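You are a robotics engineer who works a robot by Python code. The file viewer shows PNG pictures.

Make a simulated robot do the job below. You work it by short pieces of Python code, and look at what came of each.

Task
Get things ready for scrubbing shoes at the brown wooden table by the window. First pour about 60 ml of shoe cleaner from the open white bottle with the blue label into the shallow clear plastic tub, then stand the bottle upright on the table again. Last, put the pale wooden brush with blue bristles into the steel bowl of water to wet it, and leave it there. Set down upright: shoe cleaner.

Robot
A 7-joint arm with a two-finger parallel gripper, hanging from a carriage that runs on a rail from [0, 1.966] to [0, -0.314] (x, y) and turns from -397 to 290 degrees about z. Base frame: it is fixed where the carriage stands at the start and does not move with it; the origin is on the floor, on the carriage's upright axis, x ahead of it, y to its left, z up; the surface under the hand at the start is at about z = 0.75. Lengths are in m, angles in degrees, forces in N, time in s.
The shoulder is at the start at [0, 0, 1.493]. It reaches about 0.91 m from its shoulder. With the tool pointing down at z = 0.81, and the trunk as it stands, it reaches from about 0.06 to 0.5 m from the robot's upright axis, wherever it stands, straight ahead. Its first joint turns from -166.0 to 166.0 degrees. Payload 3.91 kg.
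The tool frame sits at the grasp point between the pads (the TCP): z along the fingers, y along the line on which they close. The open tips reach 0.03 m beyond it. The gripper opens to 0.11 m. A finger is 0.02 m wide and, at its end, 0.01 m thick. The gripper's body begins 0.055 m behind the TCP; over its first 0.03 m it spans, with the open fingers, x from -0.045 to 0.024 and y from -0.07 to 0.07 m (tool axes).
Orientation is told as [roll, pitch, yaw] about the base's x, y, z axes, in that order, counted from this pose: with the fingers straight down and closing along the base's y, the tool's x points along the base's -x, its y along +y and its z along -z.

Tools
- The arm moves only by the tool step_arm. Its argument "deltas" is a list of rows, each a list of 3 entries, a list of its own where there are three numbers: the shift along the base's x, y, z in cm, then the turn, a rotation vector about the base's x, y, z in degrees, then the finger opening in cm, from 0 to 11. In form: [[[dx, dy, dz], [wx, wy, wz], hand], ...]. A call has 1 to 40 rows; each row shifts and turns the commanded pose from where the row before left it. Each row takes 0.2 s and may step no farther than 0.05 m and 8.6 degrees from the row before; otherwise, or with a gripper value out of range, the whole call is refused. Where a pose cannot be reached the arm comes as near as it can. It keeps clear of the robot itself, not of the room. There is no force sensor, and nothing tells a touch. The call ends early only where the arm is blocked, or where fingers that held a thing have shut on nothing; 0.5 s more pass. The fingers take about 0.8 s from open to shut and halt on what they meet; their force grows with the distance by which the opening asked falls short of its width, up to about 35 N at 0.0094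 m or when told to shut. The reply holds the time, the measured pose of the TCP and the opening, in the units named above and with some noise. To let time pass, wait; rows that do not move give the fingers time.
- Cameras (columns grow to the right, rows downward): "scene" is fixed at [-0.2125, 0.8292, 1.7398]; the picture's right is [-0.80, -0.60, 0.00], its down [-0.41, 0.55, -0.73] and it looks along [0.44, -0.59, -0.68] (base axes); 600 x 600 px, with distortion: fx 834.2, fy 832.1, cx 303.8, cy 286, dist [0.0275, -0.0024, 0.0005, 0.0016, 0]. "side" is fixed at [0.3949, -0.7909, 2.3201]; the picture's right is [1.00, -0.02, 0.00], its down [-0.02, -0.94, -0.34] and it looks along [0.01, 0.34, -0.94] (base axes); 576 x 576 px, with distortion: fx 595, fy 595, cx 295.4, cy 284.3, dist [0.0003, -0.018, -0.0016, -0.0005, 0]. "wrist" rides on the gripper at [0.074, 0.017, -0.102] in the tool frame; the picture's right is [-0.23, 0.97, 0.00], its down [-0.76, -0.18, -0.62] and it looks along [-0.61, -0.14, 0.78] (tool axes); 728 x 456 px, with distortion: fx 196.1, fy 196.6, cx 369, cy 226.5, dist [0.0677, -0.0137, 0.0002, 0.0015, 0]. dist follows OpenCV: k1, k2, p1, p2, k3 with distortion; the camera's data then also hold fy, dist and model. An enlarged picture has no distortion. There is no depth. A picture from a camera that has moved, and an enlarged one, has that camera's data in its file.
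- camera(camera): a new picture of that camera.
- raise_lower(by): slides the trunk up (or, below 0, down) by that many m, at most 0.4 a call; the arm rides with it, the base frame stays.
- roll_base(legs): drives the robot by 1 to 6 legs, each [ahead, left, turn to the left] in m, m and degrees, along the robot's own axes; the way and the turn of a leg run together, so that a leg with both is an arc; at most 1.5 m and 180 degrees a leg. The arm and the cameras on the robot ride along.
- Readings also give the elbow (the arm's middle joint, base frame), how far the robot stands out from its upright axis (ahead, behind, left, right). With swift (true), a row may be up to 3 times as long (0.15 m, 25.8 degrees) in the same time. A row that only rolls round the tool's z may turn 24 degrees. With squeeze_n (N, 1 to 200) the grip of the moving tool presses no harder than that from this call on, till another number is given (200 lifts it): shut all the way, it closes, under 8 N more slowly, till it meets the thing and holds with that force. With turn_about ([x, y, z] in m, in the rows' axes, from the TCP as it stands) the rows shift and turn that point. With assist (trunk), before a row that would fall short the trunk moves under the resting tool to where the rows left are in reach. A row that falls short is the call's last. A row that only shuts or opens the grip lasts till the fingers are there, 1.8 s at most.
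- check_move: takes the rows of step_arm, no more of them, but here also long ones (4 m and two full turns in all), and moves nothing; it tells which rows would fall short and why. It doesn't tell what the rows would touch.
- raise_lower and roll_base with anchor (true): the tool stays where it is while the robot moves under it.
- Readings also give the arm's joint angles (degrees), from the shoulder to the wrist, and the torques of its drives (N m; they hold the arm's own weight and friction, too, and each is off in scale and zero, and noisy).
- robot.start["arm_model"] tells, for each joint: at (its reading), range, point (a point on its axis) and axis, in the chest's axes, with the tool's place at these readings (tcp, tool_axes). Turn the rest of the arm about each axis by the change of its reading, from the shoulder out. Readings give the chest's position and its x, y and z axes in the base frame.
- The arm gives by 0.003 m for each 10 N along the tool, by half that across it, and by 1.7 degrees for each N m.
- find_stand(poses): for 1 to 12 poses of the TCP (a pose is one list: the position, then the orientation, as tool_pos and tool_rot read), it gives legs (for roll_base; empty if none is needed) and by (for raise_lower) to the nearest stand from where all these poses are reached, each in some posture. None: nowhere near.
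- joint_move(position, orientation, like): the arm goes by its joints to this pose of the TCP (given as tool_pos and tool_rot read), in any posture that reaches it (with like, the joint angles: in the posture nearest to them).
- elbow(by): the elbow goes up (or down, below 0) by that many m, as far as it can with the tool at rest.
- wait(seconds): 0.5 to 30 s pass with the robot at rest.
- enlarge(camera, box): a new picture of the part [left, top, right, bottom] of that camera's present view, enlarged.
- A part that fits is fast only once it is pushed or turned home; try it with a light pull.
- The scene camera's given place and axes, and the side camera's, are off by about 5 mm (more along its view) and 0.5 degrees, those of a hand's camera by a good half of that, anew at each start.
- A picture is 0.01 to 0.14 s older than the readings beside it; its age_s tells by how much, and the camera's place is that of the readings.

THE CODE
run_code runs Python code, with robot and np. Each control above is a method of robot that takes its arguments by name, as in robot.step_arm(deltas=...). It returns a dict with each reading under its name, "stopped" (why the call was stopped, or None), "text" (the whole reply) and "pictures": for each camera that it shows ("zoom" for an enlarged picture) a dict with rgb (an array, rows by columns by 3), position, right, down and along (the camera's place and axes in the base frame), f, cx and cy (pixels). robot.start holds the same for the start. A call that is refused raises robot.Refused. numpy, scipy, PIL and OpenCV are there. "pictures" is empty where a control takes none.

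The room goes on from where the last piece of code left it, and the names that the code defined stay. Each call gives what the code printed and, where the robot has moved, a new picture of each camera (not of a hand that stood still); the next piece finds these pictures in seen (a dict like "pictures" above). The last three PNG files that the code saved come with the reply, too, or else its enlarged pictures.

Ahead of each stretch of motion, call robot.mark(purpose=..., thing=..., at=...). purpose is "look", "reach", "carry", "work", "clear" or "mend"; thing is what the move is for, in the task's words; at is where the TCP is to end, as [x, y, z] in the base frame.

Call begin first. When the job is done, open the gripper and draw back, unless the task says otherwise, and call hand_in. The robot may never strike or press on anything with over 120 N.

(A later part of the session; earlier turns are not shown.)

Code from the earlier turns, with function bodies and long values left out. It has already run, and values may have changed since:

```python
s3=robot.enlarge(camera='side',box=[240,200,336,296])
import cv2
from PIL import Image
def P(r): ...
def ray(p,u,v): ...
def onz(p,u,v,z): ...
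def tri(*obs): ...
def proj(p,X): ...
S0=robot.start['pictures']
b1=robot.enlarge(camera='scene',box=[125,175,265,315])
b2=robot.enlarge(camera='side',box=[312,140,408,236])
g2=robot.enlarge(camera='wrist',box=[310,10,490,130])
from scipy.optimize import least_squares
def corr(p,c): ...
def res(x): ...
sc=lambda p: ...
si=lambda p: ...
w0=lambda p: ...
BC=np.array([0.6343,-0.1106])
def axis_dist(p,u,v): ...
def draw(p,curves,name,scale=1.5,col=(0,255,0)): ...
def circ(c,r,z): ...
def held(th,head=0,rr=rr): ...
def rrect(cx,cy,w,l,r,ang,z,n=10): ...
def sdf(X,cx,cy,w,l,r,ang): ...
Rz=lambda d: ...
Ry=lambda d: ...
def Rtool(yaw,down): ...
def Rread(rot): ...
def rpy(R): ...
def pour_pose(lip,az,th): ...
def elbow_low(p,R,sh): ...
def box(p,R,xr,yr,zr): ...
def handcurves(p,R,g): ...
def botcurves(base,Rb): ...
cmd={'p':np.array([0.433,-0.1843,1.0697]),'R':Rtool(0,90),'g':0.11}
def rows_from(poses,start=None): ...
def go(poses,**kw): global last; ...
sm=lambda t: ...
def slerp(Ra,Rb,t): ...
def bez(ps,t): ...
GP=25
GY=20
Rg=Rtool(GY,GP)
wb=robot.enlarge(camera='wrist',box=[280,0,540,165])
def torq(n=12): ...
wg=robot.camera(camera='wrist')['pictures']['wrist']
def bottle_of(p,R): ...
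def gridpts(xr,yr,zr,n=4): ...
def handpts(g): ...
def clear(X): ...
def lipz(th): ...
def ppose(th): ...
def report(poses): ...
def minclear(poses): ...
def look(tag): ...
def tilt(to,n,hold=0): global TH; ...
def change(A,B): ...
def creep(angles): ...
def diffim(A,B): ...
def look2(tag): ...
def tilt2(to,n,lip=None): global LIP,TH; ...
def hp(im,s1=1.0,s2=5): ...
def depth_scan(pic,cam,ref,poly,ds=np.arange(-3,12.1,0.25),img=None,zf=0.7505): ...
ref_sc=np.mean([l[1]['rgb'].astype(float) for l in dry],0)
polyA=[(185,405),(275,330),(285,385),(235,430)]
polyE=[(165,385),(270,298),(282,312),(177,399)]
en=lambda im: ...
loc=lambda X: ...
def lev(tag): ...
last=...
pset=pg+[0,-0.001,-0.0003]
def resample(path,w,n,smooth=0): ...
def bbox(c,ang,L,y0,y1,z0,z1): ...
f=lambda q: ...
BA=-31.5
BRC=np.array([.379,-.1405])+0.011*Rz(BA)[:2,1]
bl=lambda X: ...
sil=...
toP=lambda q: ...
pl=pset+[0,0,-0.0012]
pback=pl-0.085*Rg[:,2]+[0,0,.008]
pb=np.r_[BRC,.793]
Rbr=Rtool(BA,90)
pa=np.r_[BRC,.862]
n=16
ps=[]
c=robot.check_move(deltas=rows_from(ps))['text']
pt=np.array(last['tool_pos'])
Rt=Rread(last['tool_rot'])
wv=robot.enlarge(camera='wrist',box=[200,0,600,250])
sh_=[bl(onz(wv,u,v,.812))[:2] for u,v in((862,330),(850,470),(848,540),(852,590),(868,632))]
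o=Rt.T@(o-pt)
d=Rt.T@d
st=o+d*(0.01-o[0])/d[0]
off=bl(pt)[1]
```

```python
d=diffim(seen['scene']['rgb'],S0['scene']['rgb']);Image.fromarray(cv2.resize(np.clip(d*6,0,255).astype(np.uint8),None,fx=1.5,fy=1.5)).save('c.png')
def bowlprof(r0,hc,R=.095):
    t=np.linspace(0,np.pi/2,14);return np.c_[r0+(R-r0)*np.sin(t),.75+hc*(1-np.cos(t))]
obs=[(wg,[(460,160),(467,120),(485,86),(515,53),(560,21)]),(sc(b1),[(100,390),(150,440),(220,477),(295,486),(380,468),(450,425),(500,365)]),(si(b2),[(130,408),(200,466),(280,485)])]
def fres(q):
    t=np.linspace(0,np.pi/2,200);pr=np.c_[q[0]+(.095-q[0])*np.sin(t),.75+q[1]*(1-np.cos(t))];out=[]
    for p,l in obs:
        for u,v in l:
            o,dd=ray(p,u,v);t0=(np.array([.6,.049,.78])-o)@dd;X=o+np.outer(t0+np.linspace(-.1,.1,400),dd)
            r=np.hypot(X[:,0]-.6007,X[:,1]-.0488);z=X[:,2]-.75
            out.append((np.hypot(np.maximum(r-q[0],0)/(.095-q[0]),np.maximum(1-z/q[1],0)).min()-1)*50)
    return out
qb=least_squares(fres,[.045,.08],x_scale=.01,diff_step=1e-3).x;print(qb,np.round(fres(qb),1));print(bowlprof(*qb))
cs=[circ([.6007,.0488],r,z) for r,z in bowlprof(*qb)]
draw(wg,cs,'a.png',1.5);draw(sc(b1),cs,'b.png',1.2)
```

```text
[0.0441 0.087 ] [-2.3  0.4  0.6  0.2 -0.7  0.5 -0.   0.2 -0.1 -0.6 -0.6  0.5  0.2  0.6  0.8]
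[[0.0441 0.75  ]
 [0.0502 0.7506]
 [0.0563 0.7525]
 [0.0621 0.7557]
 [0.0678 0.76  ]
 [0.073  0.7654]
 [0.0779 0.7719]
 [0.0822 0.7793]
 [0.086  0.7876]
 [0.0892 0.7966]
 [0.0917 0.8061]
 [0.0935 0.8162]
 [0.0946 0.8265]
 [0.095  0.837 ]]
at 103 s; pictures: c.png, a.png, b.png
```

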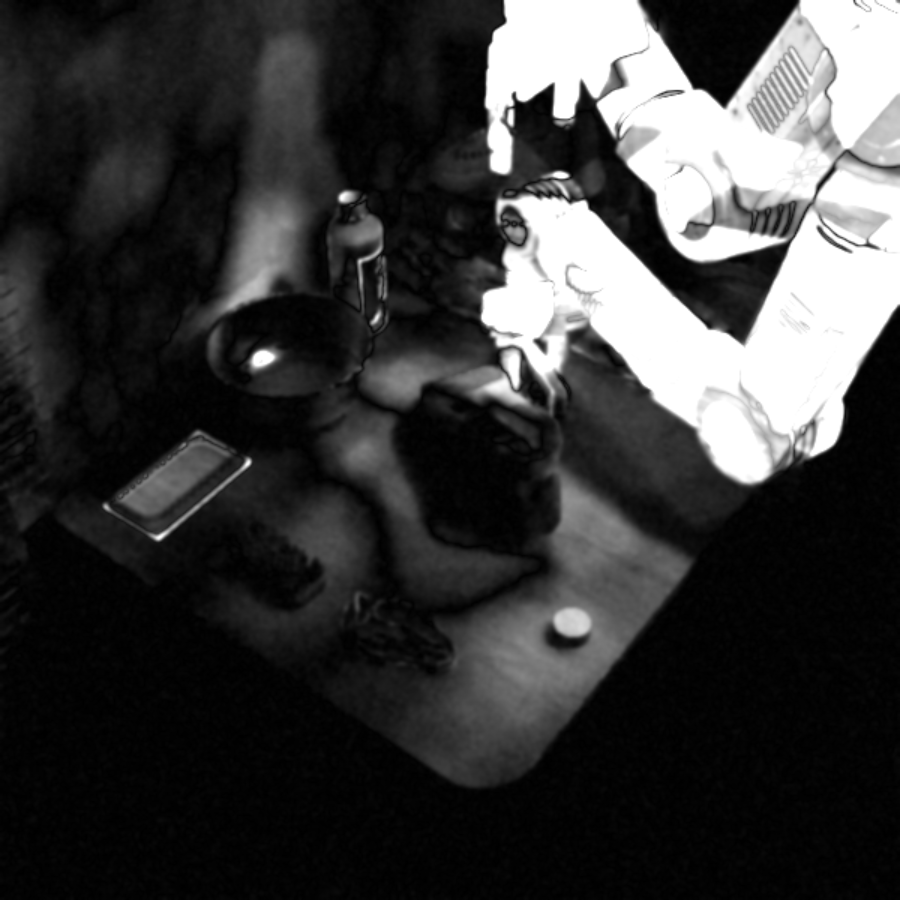

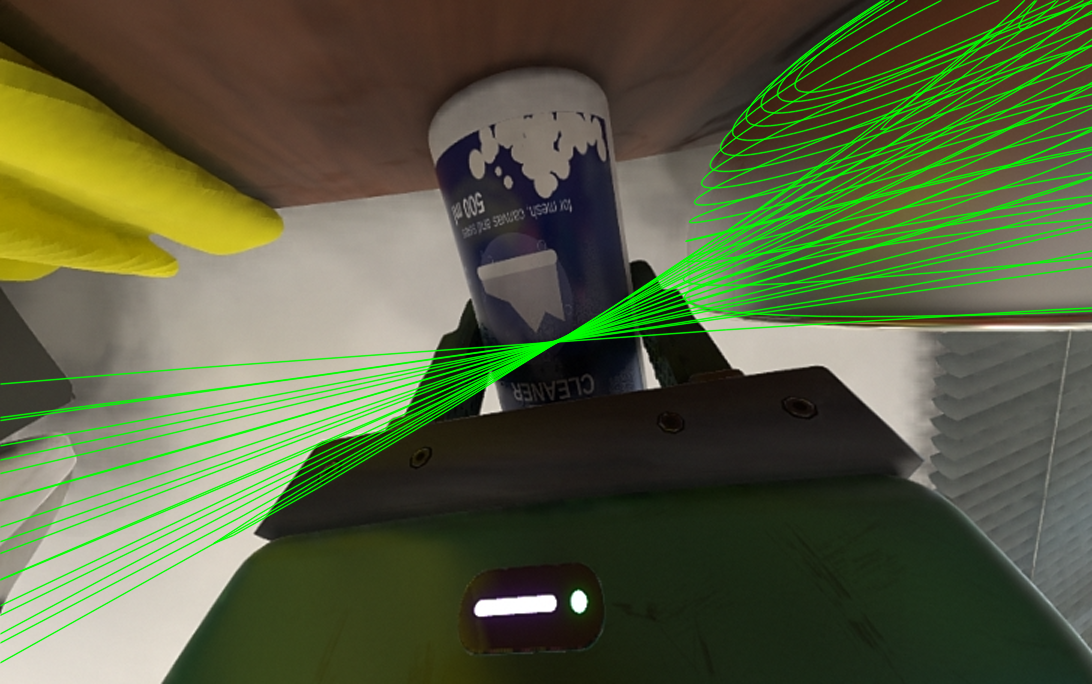

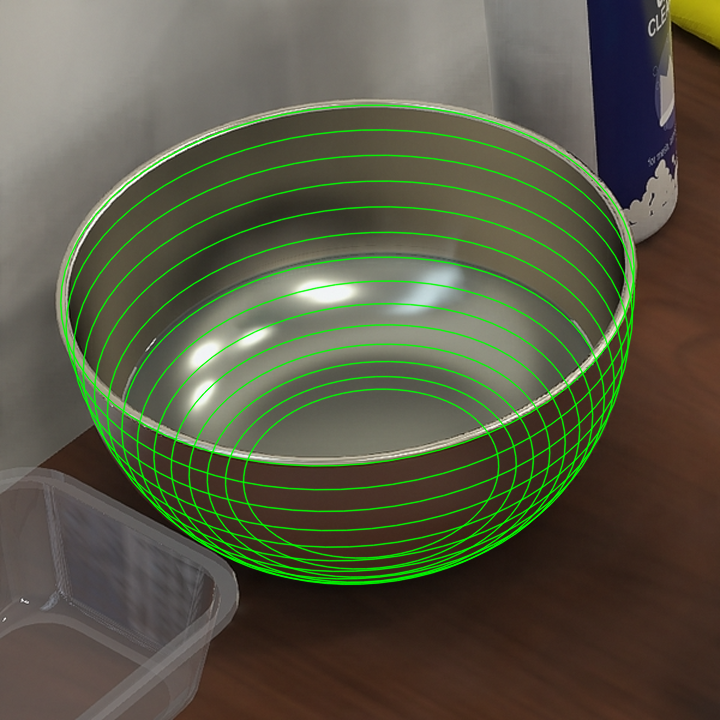

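```python
pw=np.array([.6000,.0492,.8015])
path=[]
for s in np.linspace(0,1,121):
    p=bez([pb,pb+[0,0,.10],[.40,-.125,.95],[.56,.02,.97],pw+[0,0,.17],pw],s)
    path.append(np.r_[p,BA+(-10-BA)*sm(np.clip((s-.2)/.6,0,1)),90-9*np.sin(np.pi*np.clip((s-.04)/.8,0,1))**2])
q=resample(np.array(path),np.array([1,1,1,0,0]),20)
ps=[(r[:3],Rtool(r[3],r[4]),0.0) for r in q]
brp=gridpts((-.056,.056),(-.022,.022),(.006,.046),6)
def bowlclear(X):
    r=np.hypot(X[:,0]-.6007,X[:,1]-.0488);pr=np.vstack([bowlprof(*qb),[.097,.838]])
    return np.hypot(r[:,None]-pr[:,0],X[:,2:3]-pr[:,1]).min()
cl=[]
for p,R,g in ps:
    X=np.vstack([brp,handpts(.044)])@R.T+p;cl.append(bowlclear(X));print(p,round(X[:,2].min(),3),round(cl[-1],3),round(np.hypot(*(X[:,:2]-BC).T).min()-.033,3))
c=robot.check_move(deltas=rows_from(ps))['text'];print(c)
if 'every row is in reach' in c and min(cl[:-4])>0.015:
    robot.mark(purpose='carry',thing='pale wooden brush with blue bristles',at=[float(v) for v in pw])
    go(ps)
    robot.enlarge(camera='scene',box=[125,160,265,300]);robot.enlarge(camera='side',box=[312,140,408,236])
```

```text
[ 0.3848 -0.1311  0.7964] 0.75 0.117 0.16
[ 0.3849 -0.131   0.8062] 0.76 0.118 0.16
[ 0.3856 -0.1306  0.8216] 0.776 0.121 0.159
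[ 0.3879 -0.129   0.8418] 0.795 0.127 0.156
[ 0.3938 -0.1245  0.8653] 0.817 0.134 0.149
[ 0.4055 -0.1151  0.8891] 0.839 0.124 0.134
[ 0.4232 -0.1004  0.9097] 0.857 0.105 0.114
[ 0.4453 -0.0817  0.9257] 0.872 0.085 0.092
[ 0.4702 -0.0605  0.9369] 0.883 0.07 0.075
[ 0.4965 -0.038   0.9435] 0.89 0.062 0.059
[ 0.5232 -0.0151  0.9448] 0.893 0.058 0.05
[0.5491 0.007  0.9394] 0.89 0.053 0.057
[0.5716 0.026  0.9246] 0.878 0.04 0.053
[0.5868 0.0386 0.901 ] 0.855 0.026 0.056
[0.5946 0.045  0.8747] 0.829 0.028 0.059
[0.5981 0.0477 0.8505] 0.804 0.027 0.061
[0.5994 0.0488 0.8302] 0.784 0.021 0.062
[0.5999 0.0491 0.8147] 0.769 0.011 0.062
[0.6    0.0492 0.8049] 0.759 0.003 0.062
[0.6    0.0492 0.8015] 0.756 0.001 0.062
every row is in reach
{'stopped': None, 'time_s': 107.2, 'tool_pos': [0.5981, 0.0483, 0.8037], 'tool_rot': [0.0, 0.0, -10.1], 'finger_gap': 0.0437, 'joint angles': [-6.2, 41.0, 3.8, 43.6, -2.6, -84.5, 13.7], 'joint torques': [-0.4, 19.8, -0.43, 7.02, 0.22, 0.3, 0.2], 'elbow': [0.2575, 0.0262, 1.0779], 'chest position': [-0.0001, 0.0008, 1.3237]}
err [-0.0019 -0.0009  0.0022] [ 0.   0.  -0.1]
at 107 s; pictures: scene, wrist, side, 190_zoom.png, 191_zoom.png
```

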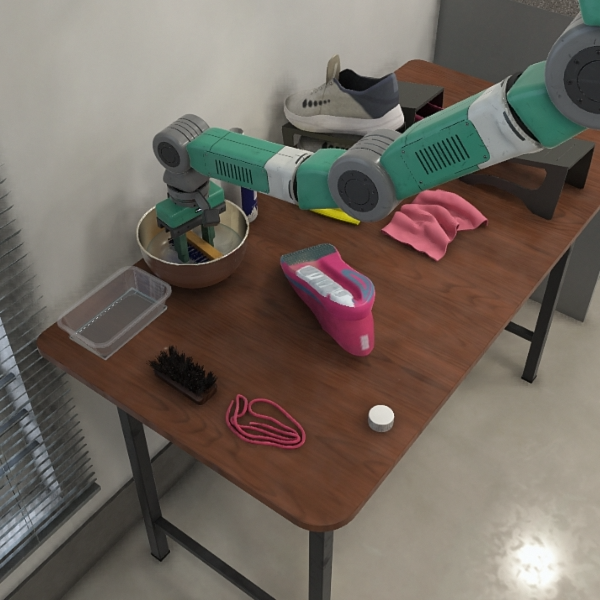

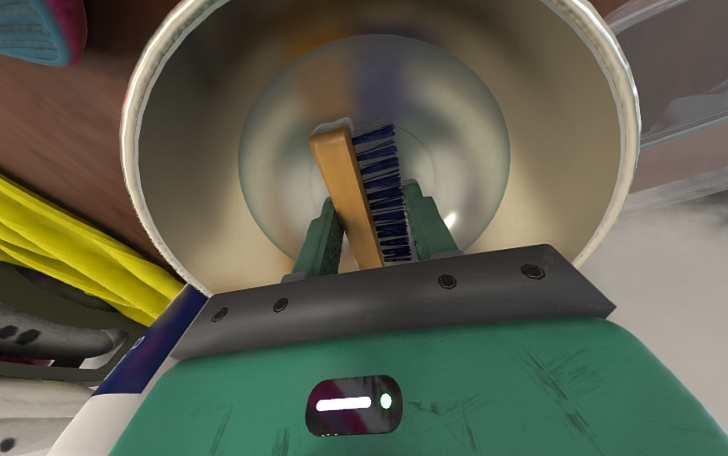

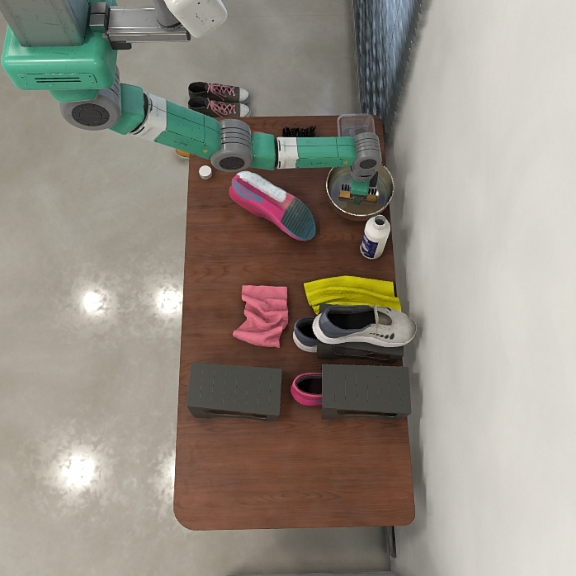

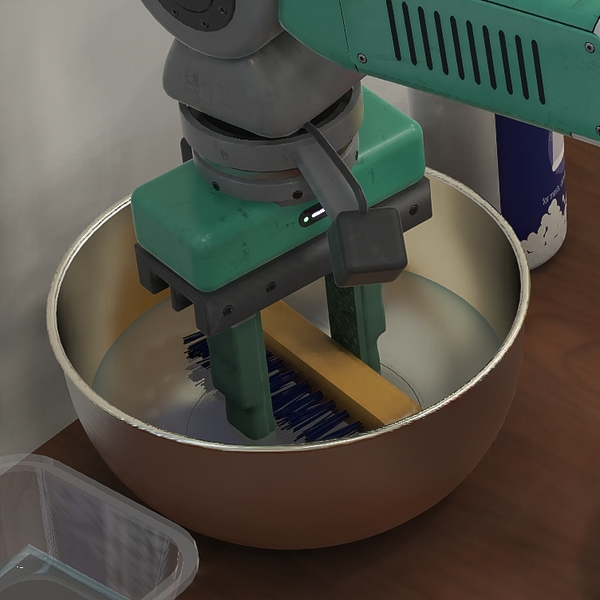

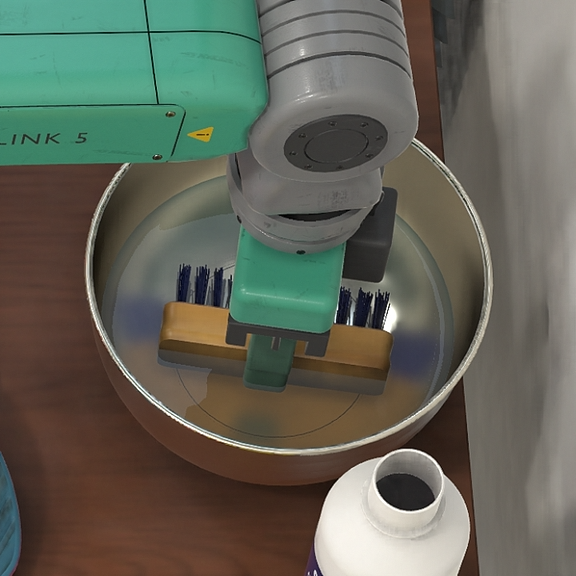

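```python
Rw=cmd['R'];p1=pw+[0.0005,0,-0.002];pend=np.array([.555,.049,.965])
ps=[(p1,Rw,0.0),(p1,Rw,0.0),(p1,Rw,0.075)]+[(bez([p1,p1+[0,0,.10],p1+[0,0,.14],pend],sm(t)),Rw,0.075) for t in np.arange(1,13)/12]
c=robot.check_move(deltas=rows_from(ps))['text'];print(c);assert 'every row is in reach' in c
robot.mark(purpose='clear',thing='pale wooden brush with blue bristles',at=[float(v) for v in pend])
go(ps)
f1=robot.enlarge(camera='scene',box=[45,115,295,365]);f2=robot.enlarge(camera='side',box=[280,105,440,265])
ims=[robot.enlarge(camera='scene',box=[45,240,185,380]) for i in range(5)]
avg=np.mean([P(q)['rgb'].astype(float) for q in ims],0)
for pl_ in(polyA,polyE):print(depth_scan(P(ims[0]),sc,ref_sc,pl_,img=avg))
Image.fromarray(np.hstack([P(f1)['rgb'],cv2.resize(P(f2)['rgb'],(600,600)),P(ims[0])['rgb']])).save('a.png')
n1=robot.camera(camera='scene')['pictures']['scene'];n2=robot.camera(camera='side')['pictures']['side']
g=lambda d:cv2.resize(np.clip(d*5,0,255).astype(np.uint8),(800,800))
Image.fromarray(np.hstack([g(diffim(n1['rgb'],S0['scene']['rgb'])),g(diffim(n2['rgb'],S0['side']['rgb']))])).save('b.png')
```

```text
every row is in reach
{'stopped': None, 'time_s': 110.8, 'tool_pos': [0.5544, 0.0474, 0.9659], 'tool_rot': [0.1, 0.3, -10.1], 'finger_gap': 0.0747, 'joint angles': [-22.3, 36.8, 26.4, 82.1, -17.0, -115.2, 3.4], 'joint torques': [0.22, 19.75, -2.27, 7.33, 0.13, 0.16, 0.25], 'elbow': [0.2271, 0.0733, 1.0618], 'chest position': [-0.0001, 0.0008, 1.3233]}
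err [-0.0006 -0.0016  0.0009] [ 0.1508  0.2779 -0.1003]
(4.94, 0.83)
(5.25, 0.83)
at 111 s; pictures: scene, wrist, side, a.png, b.png
```

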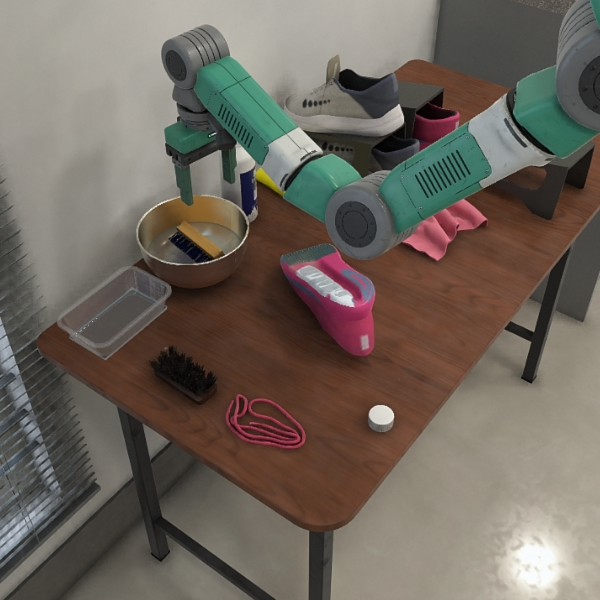

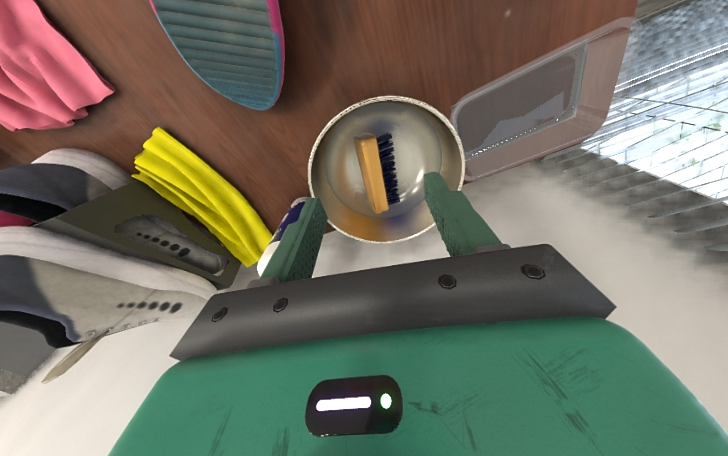

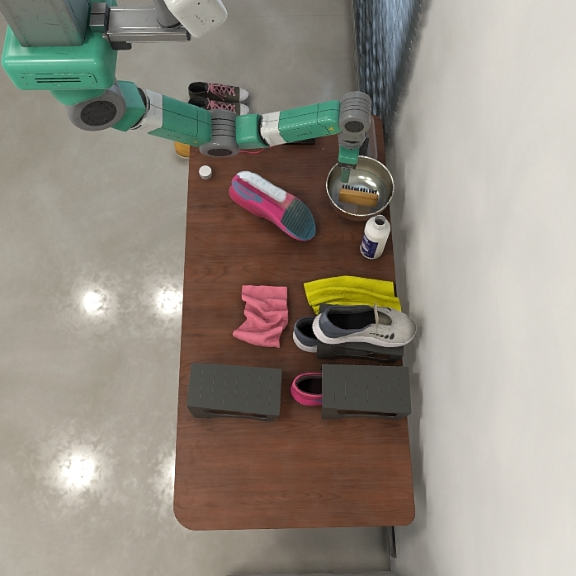

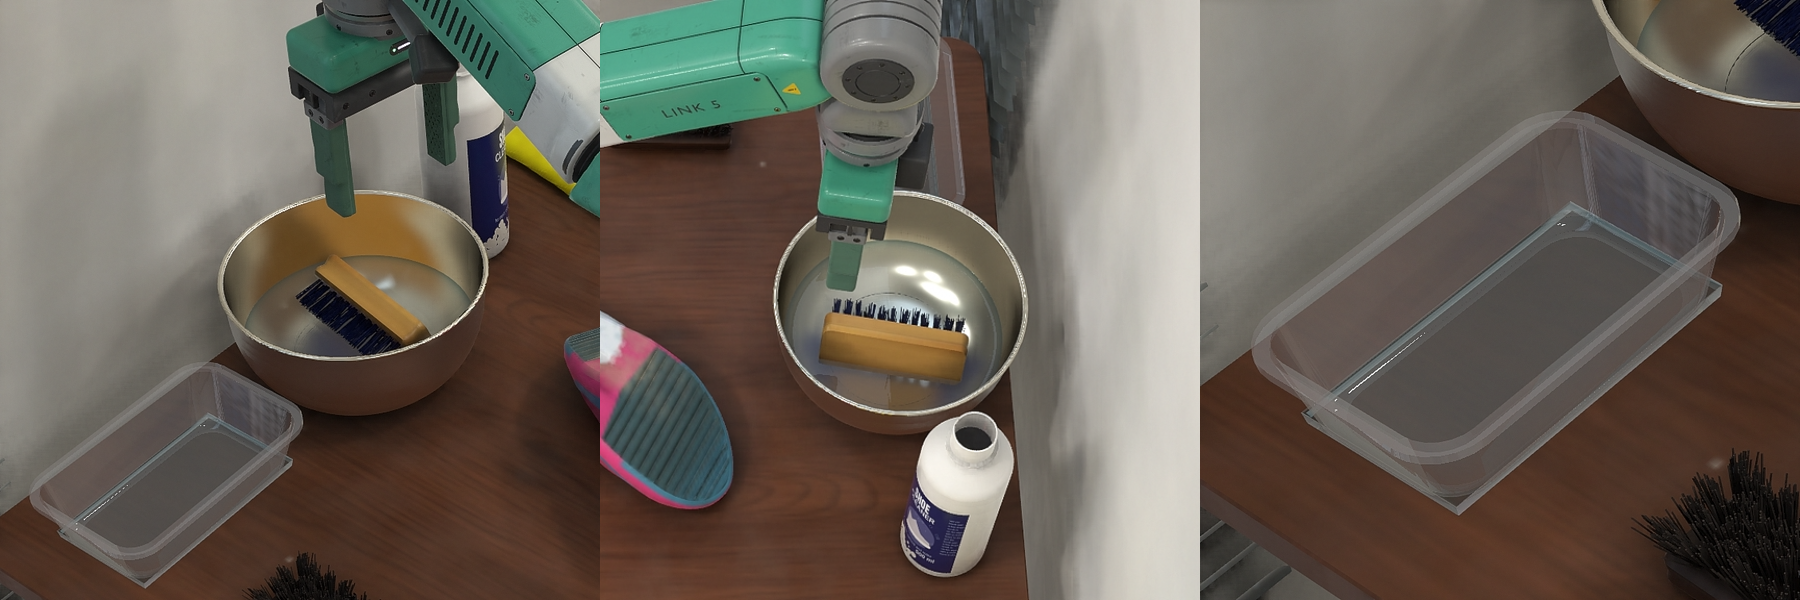

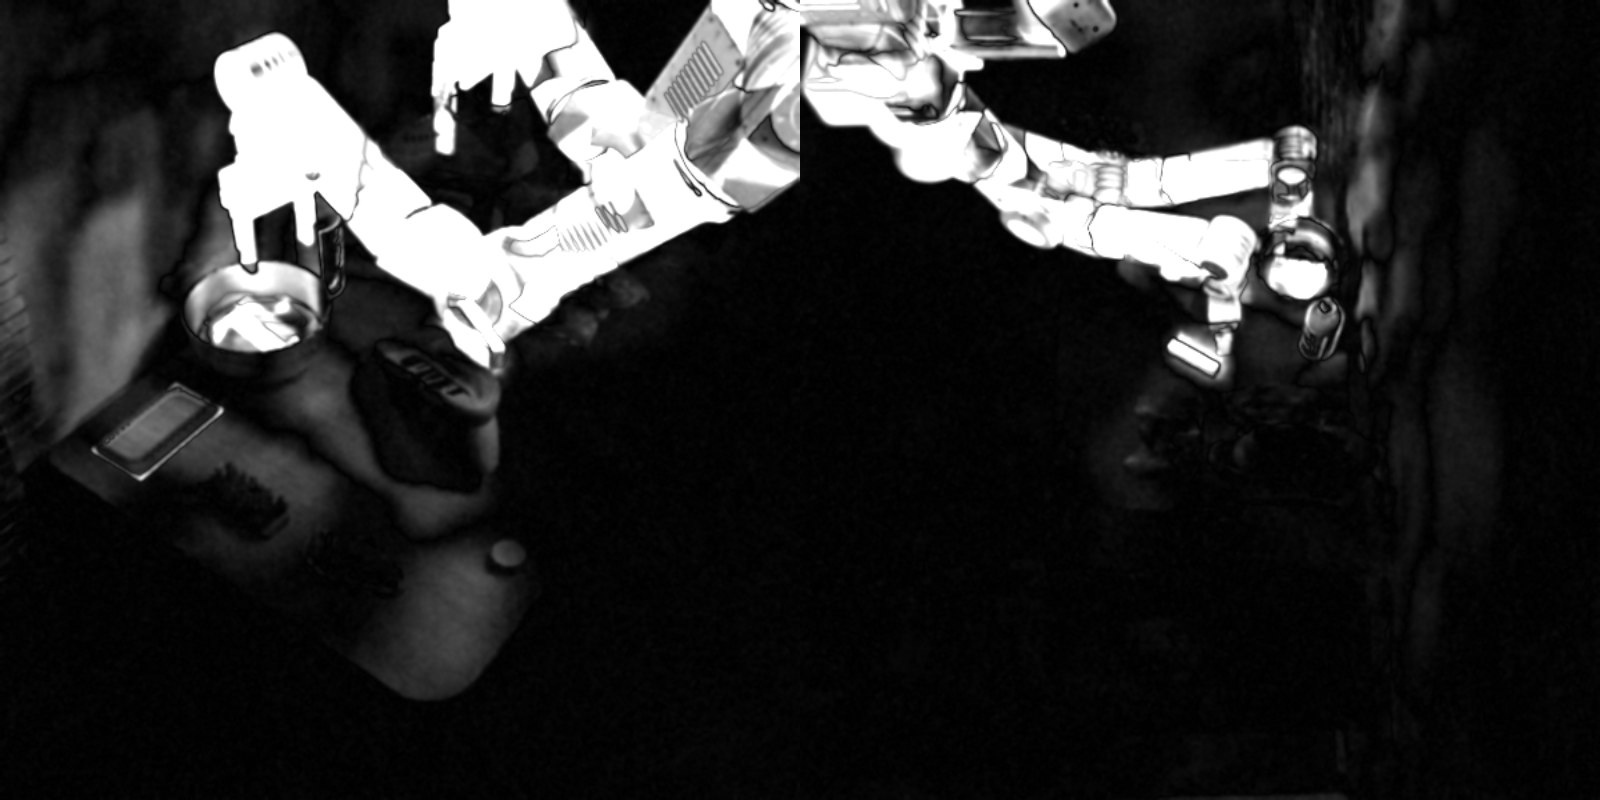

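```python
robot.wait(seconds=1)
h1=robot.enlarge(camera='scene',box=[125,175,265,315]);h3=robot.enlarge(camera='wrist',box=[300,110,470,230])
robot.wait(seconds=1)
h2=robot.enlarge(camera='scene',box=[125,175,265,315])
print(diffim(P(h1)['rgb'],P(h2)['rgb']).max())
```

```text
12.328815
at 113 s; pictures: scene, wrist, side, 206_zoom.png, 207_zoom.png, 209_zoom.png
```

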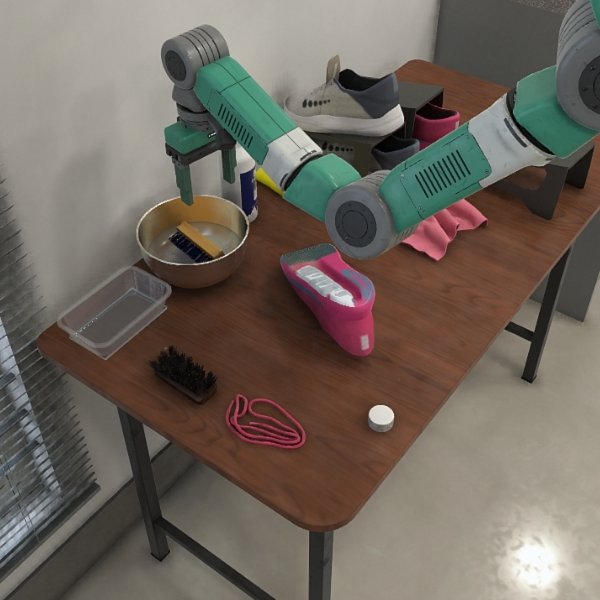

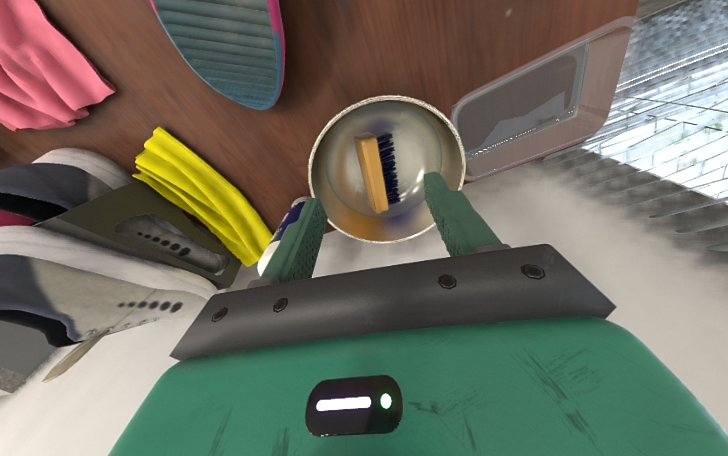

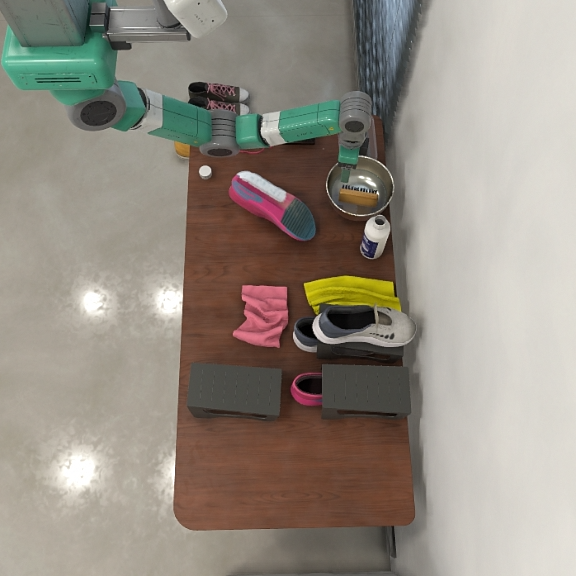

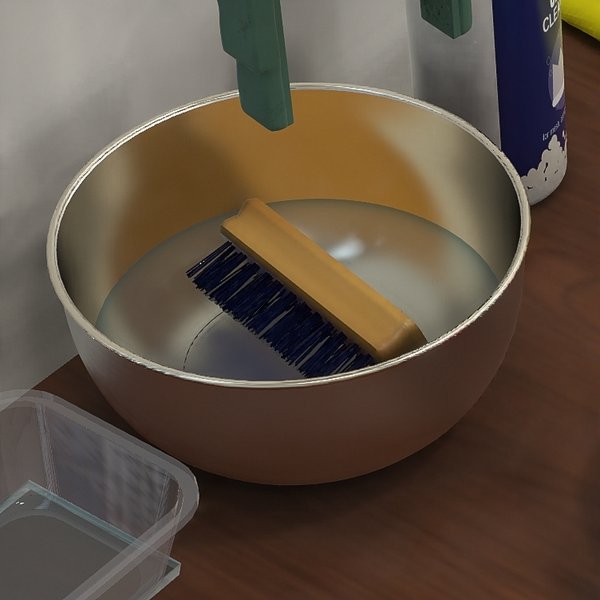

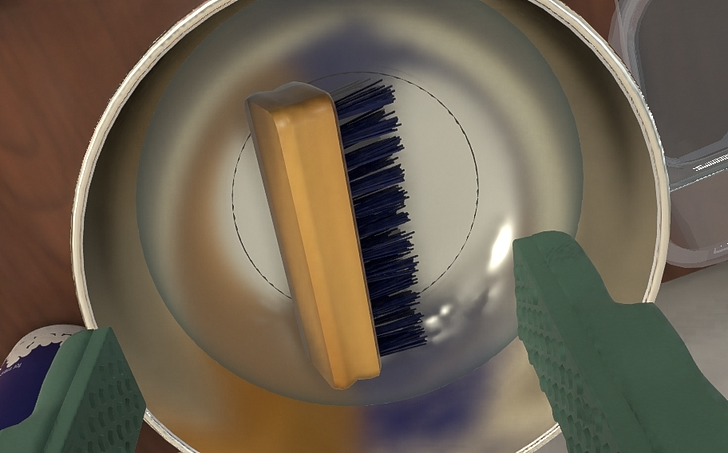

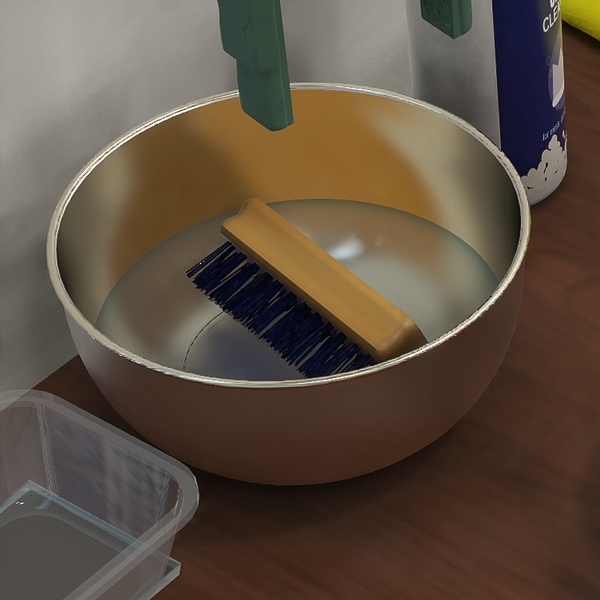

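Request:
hand_in()

```text
Handed in.
```

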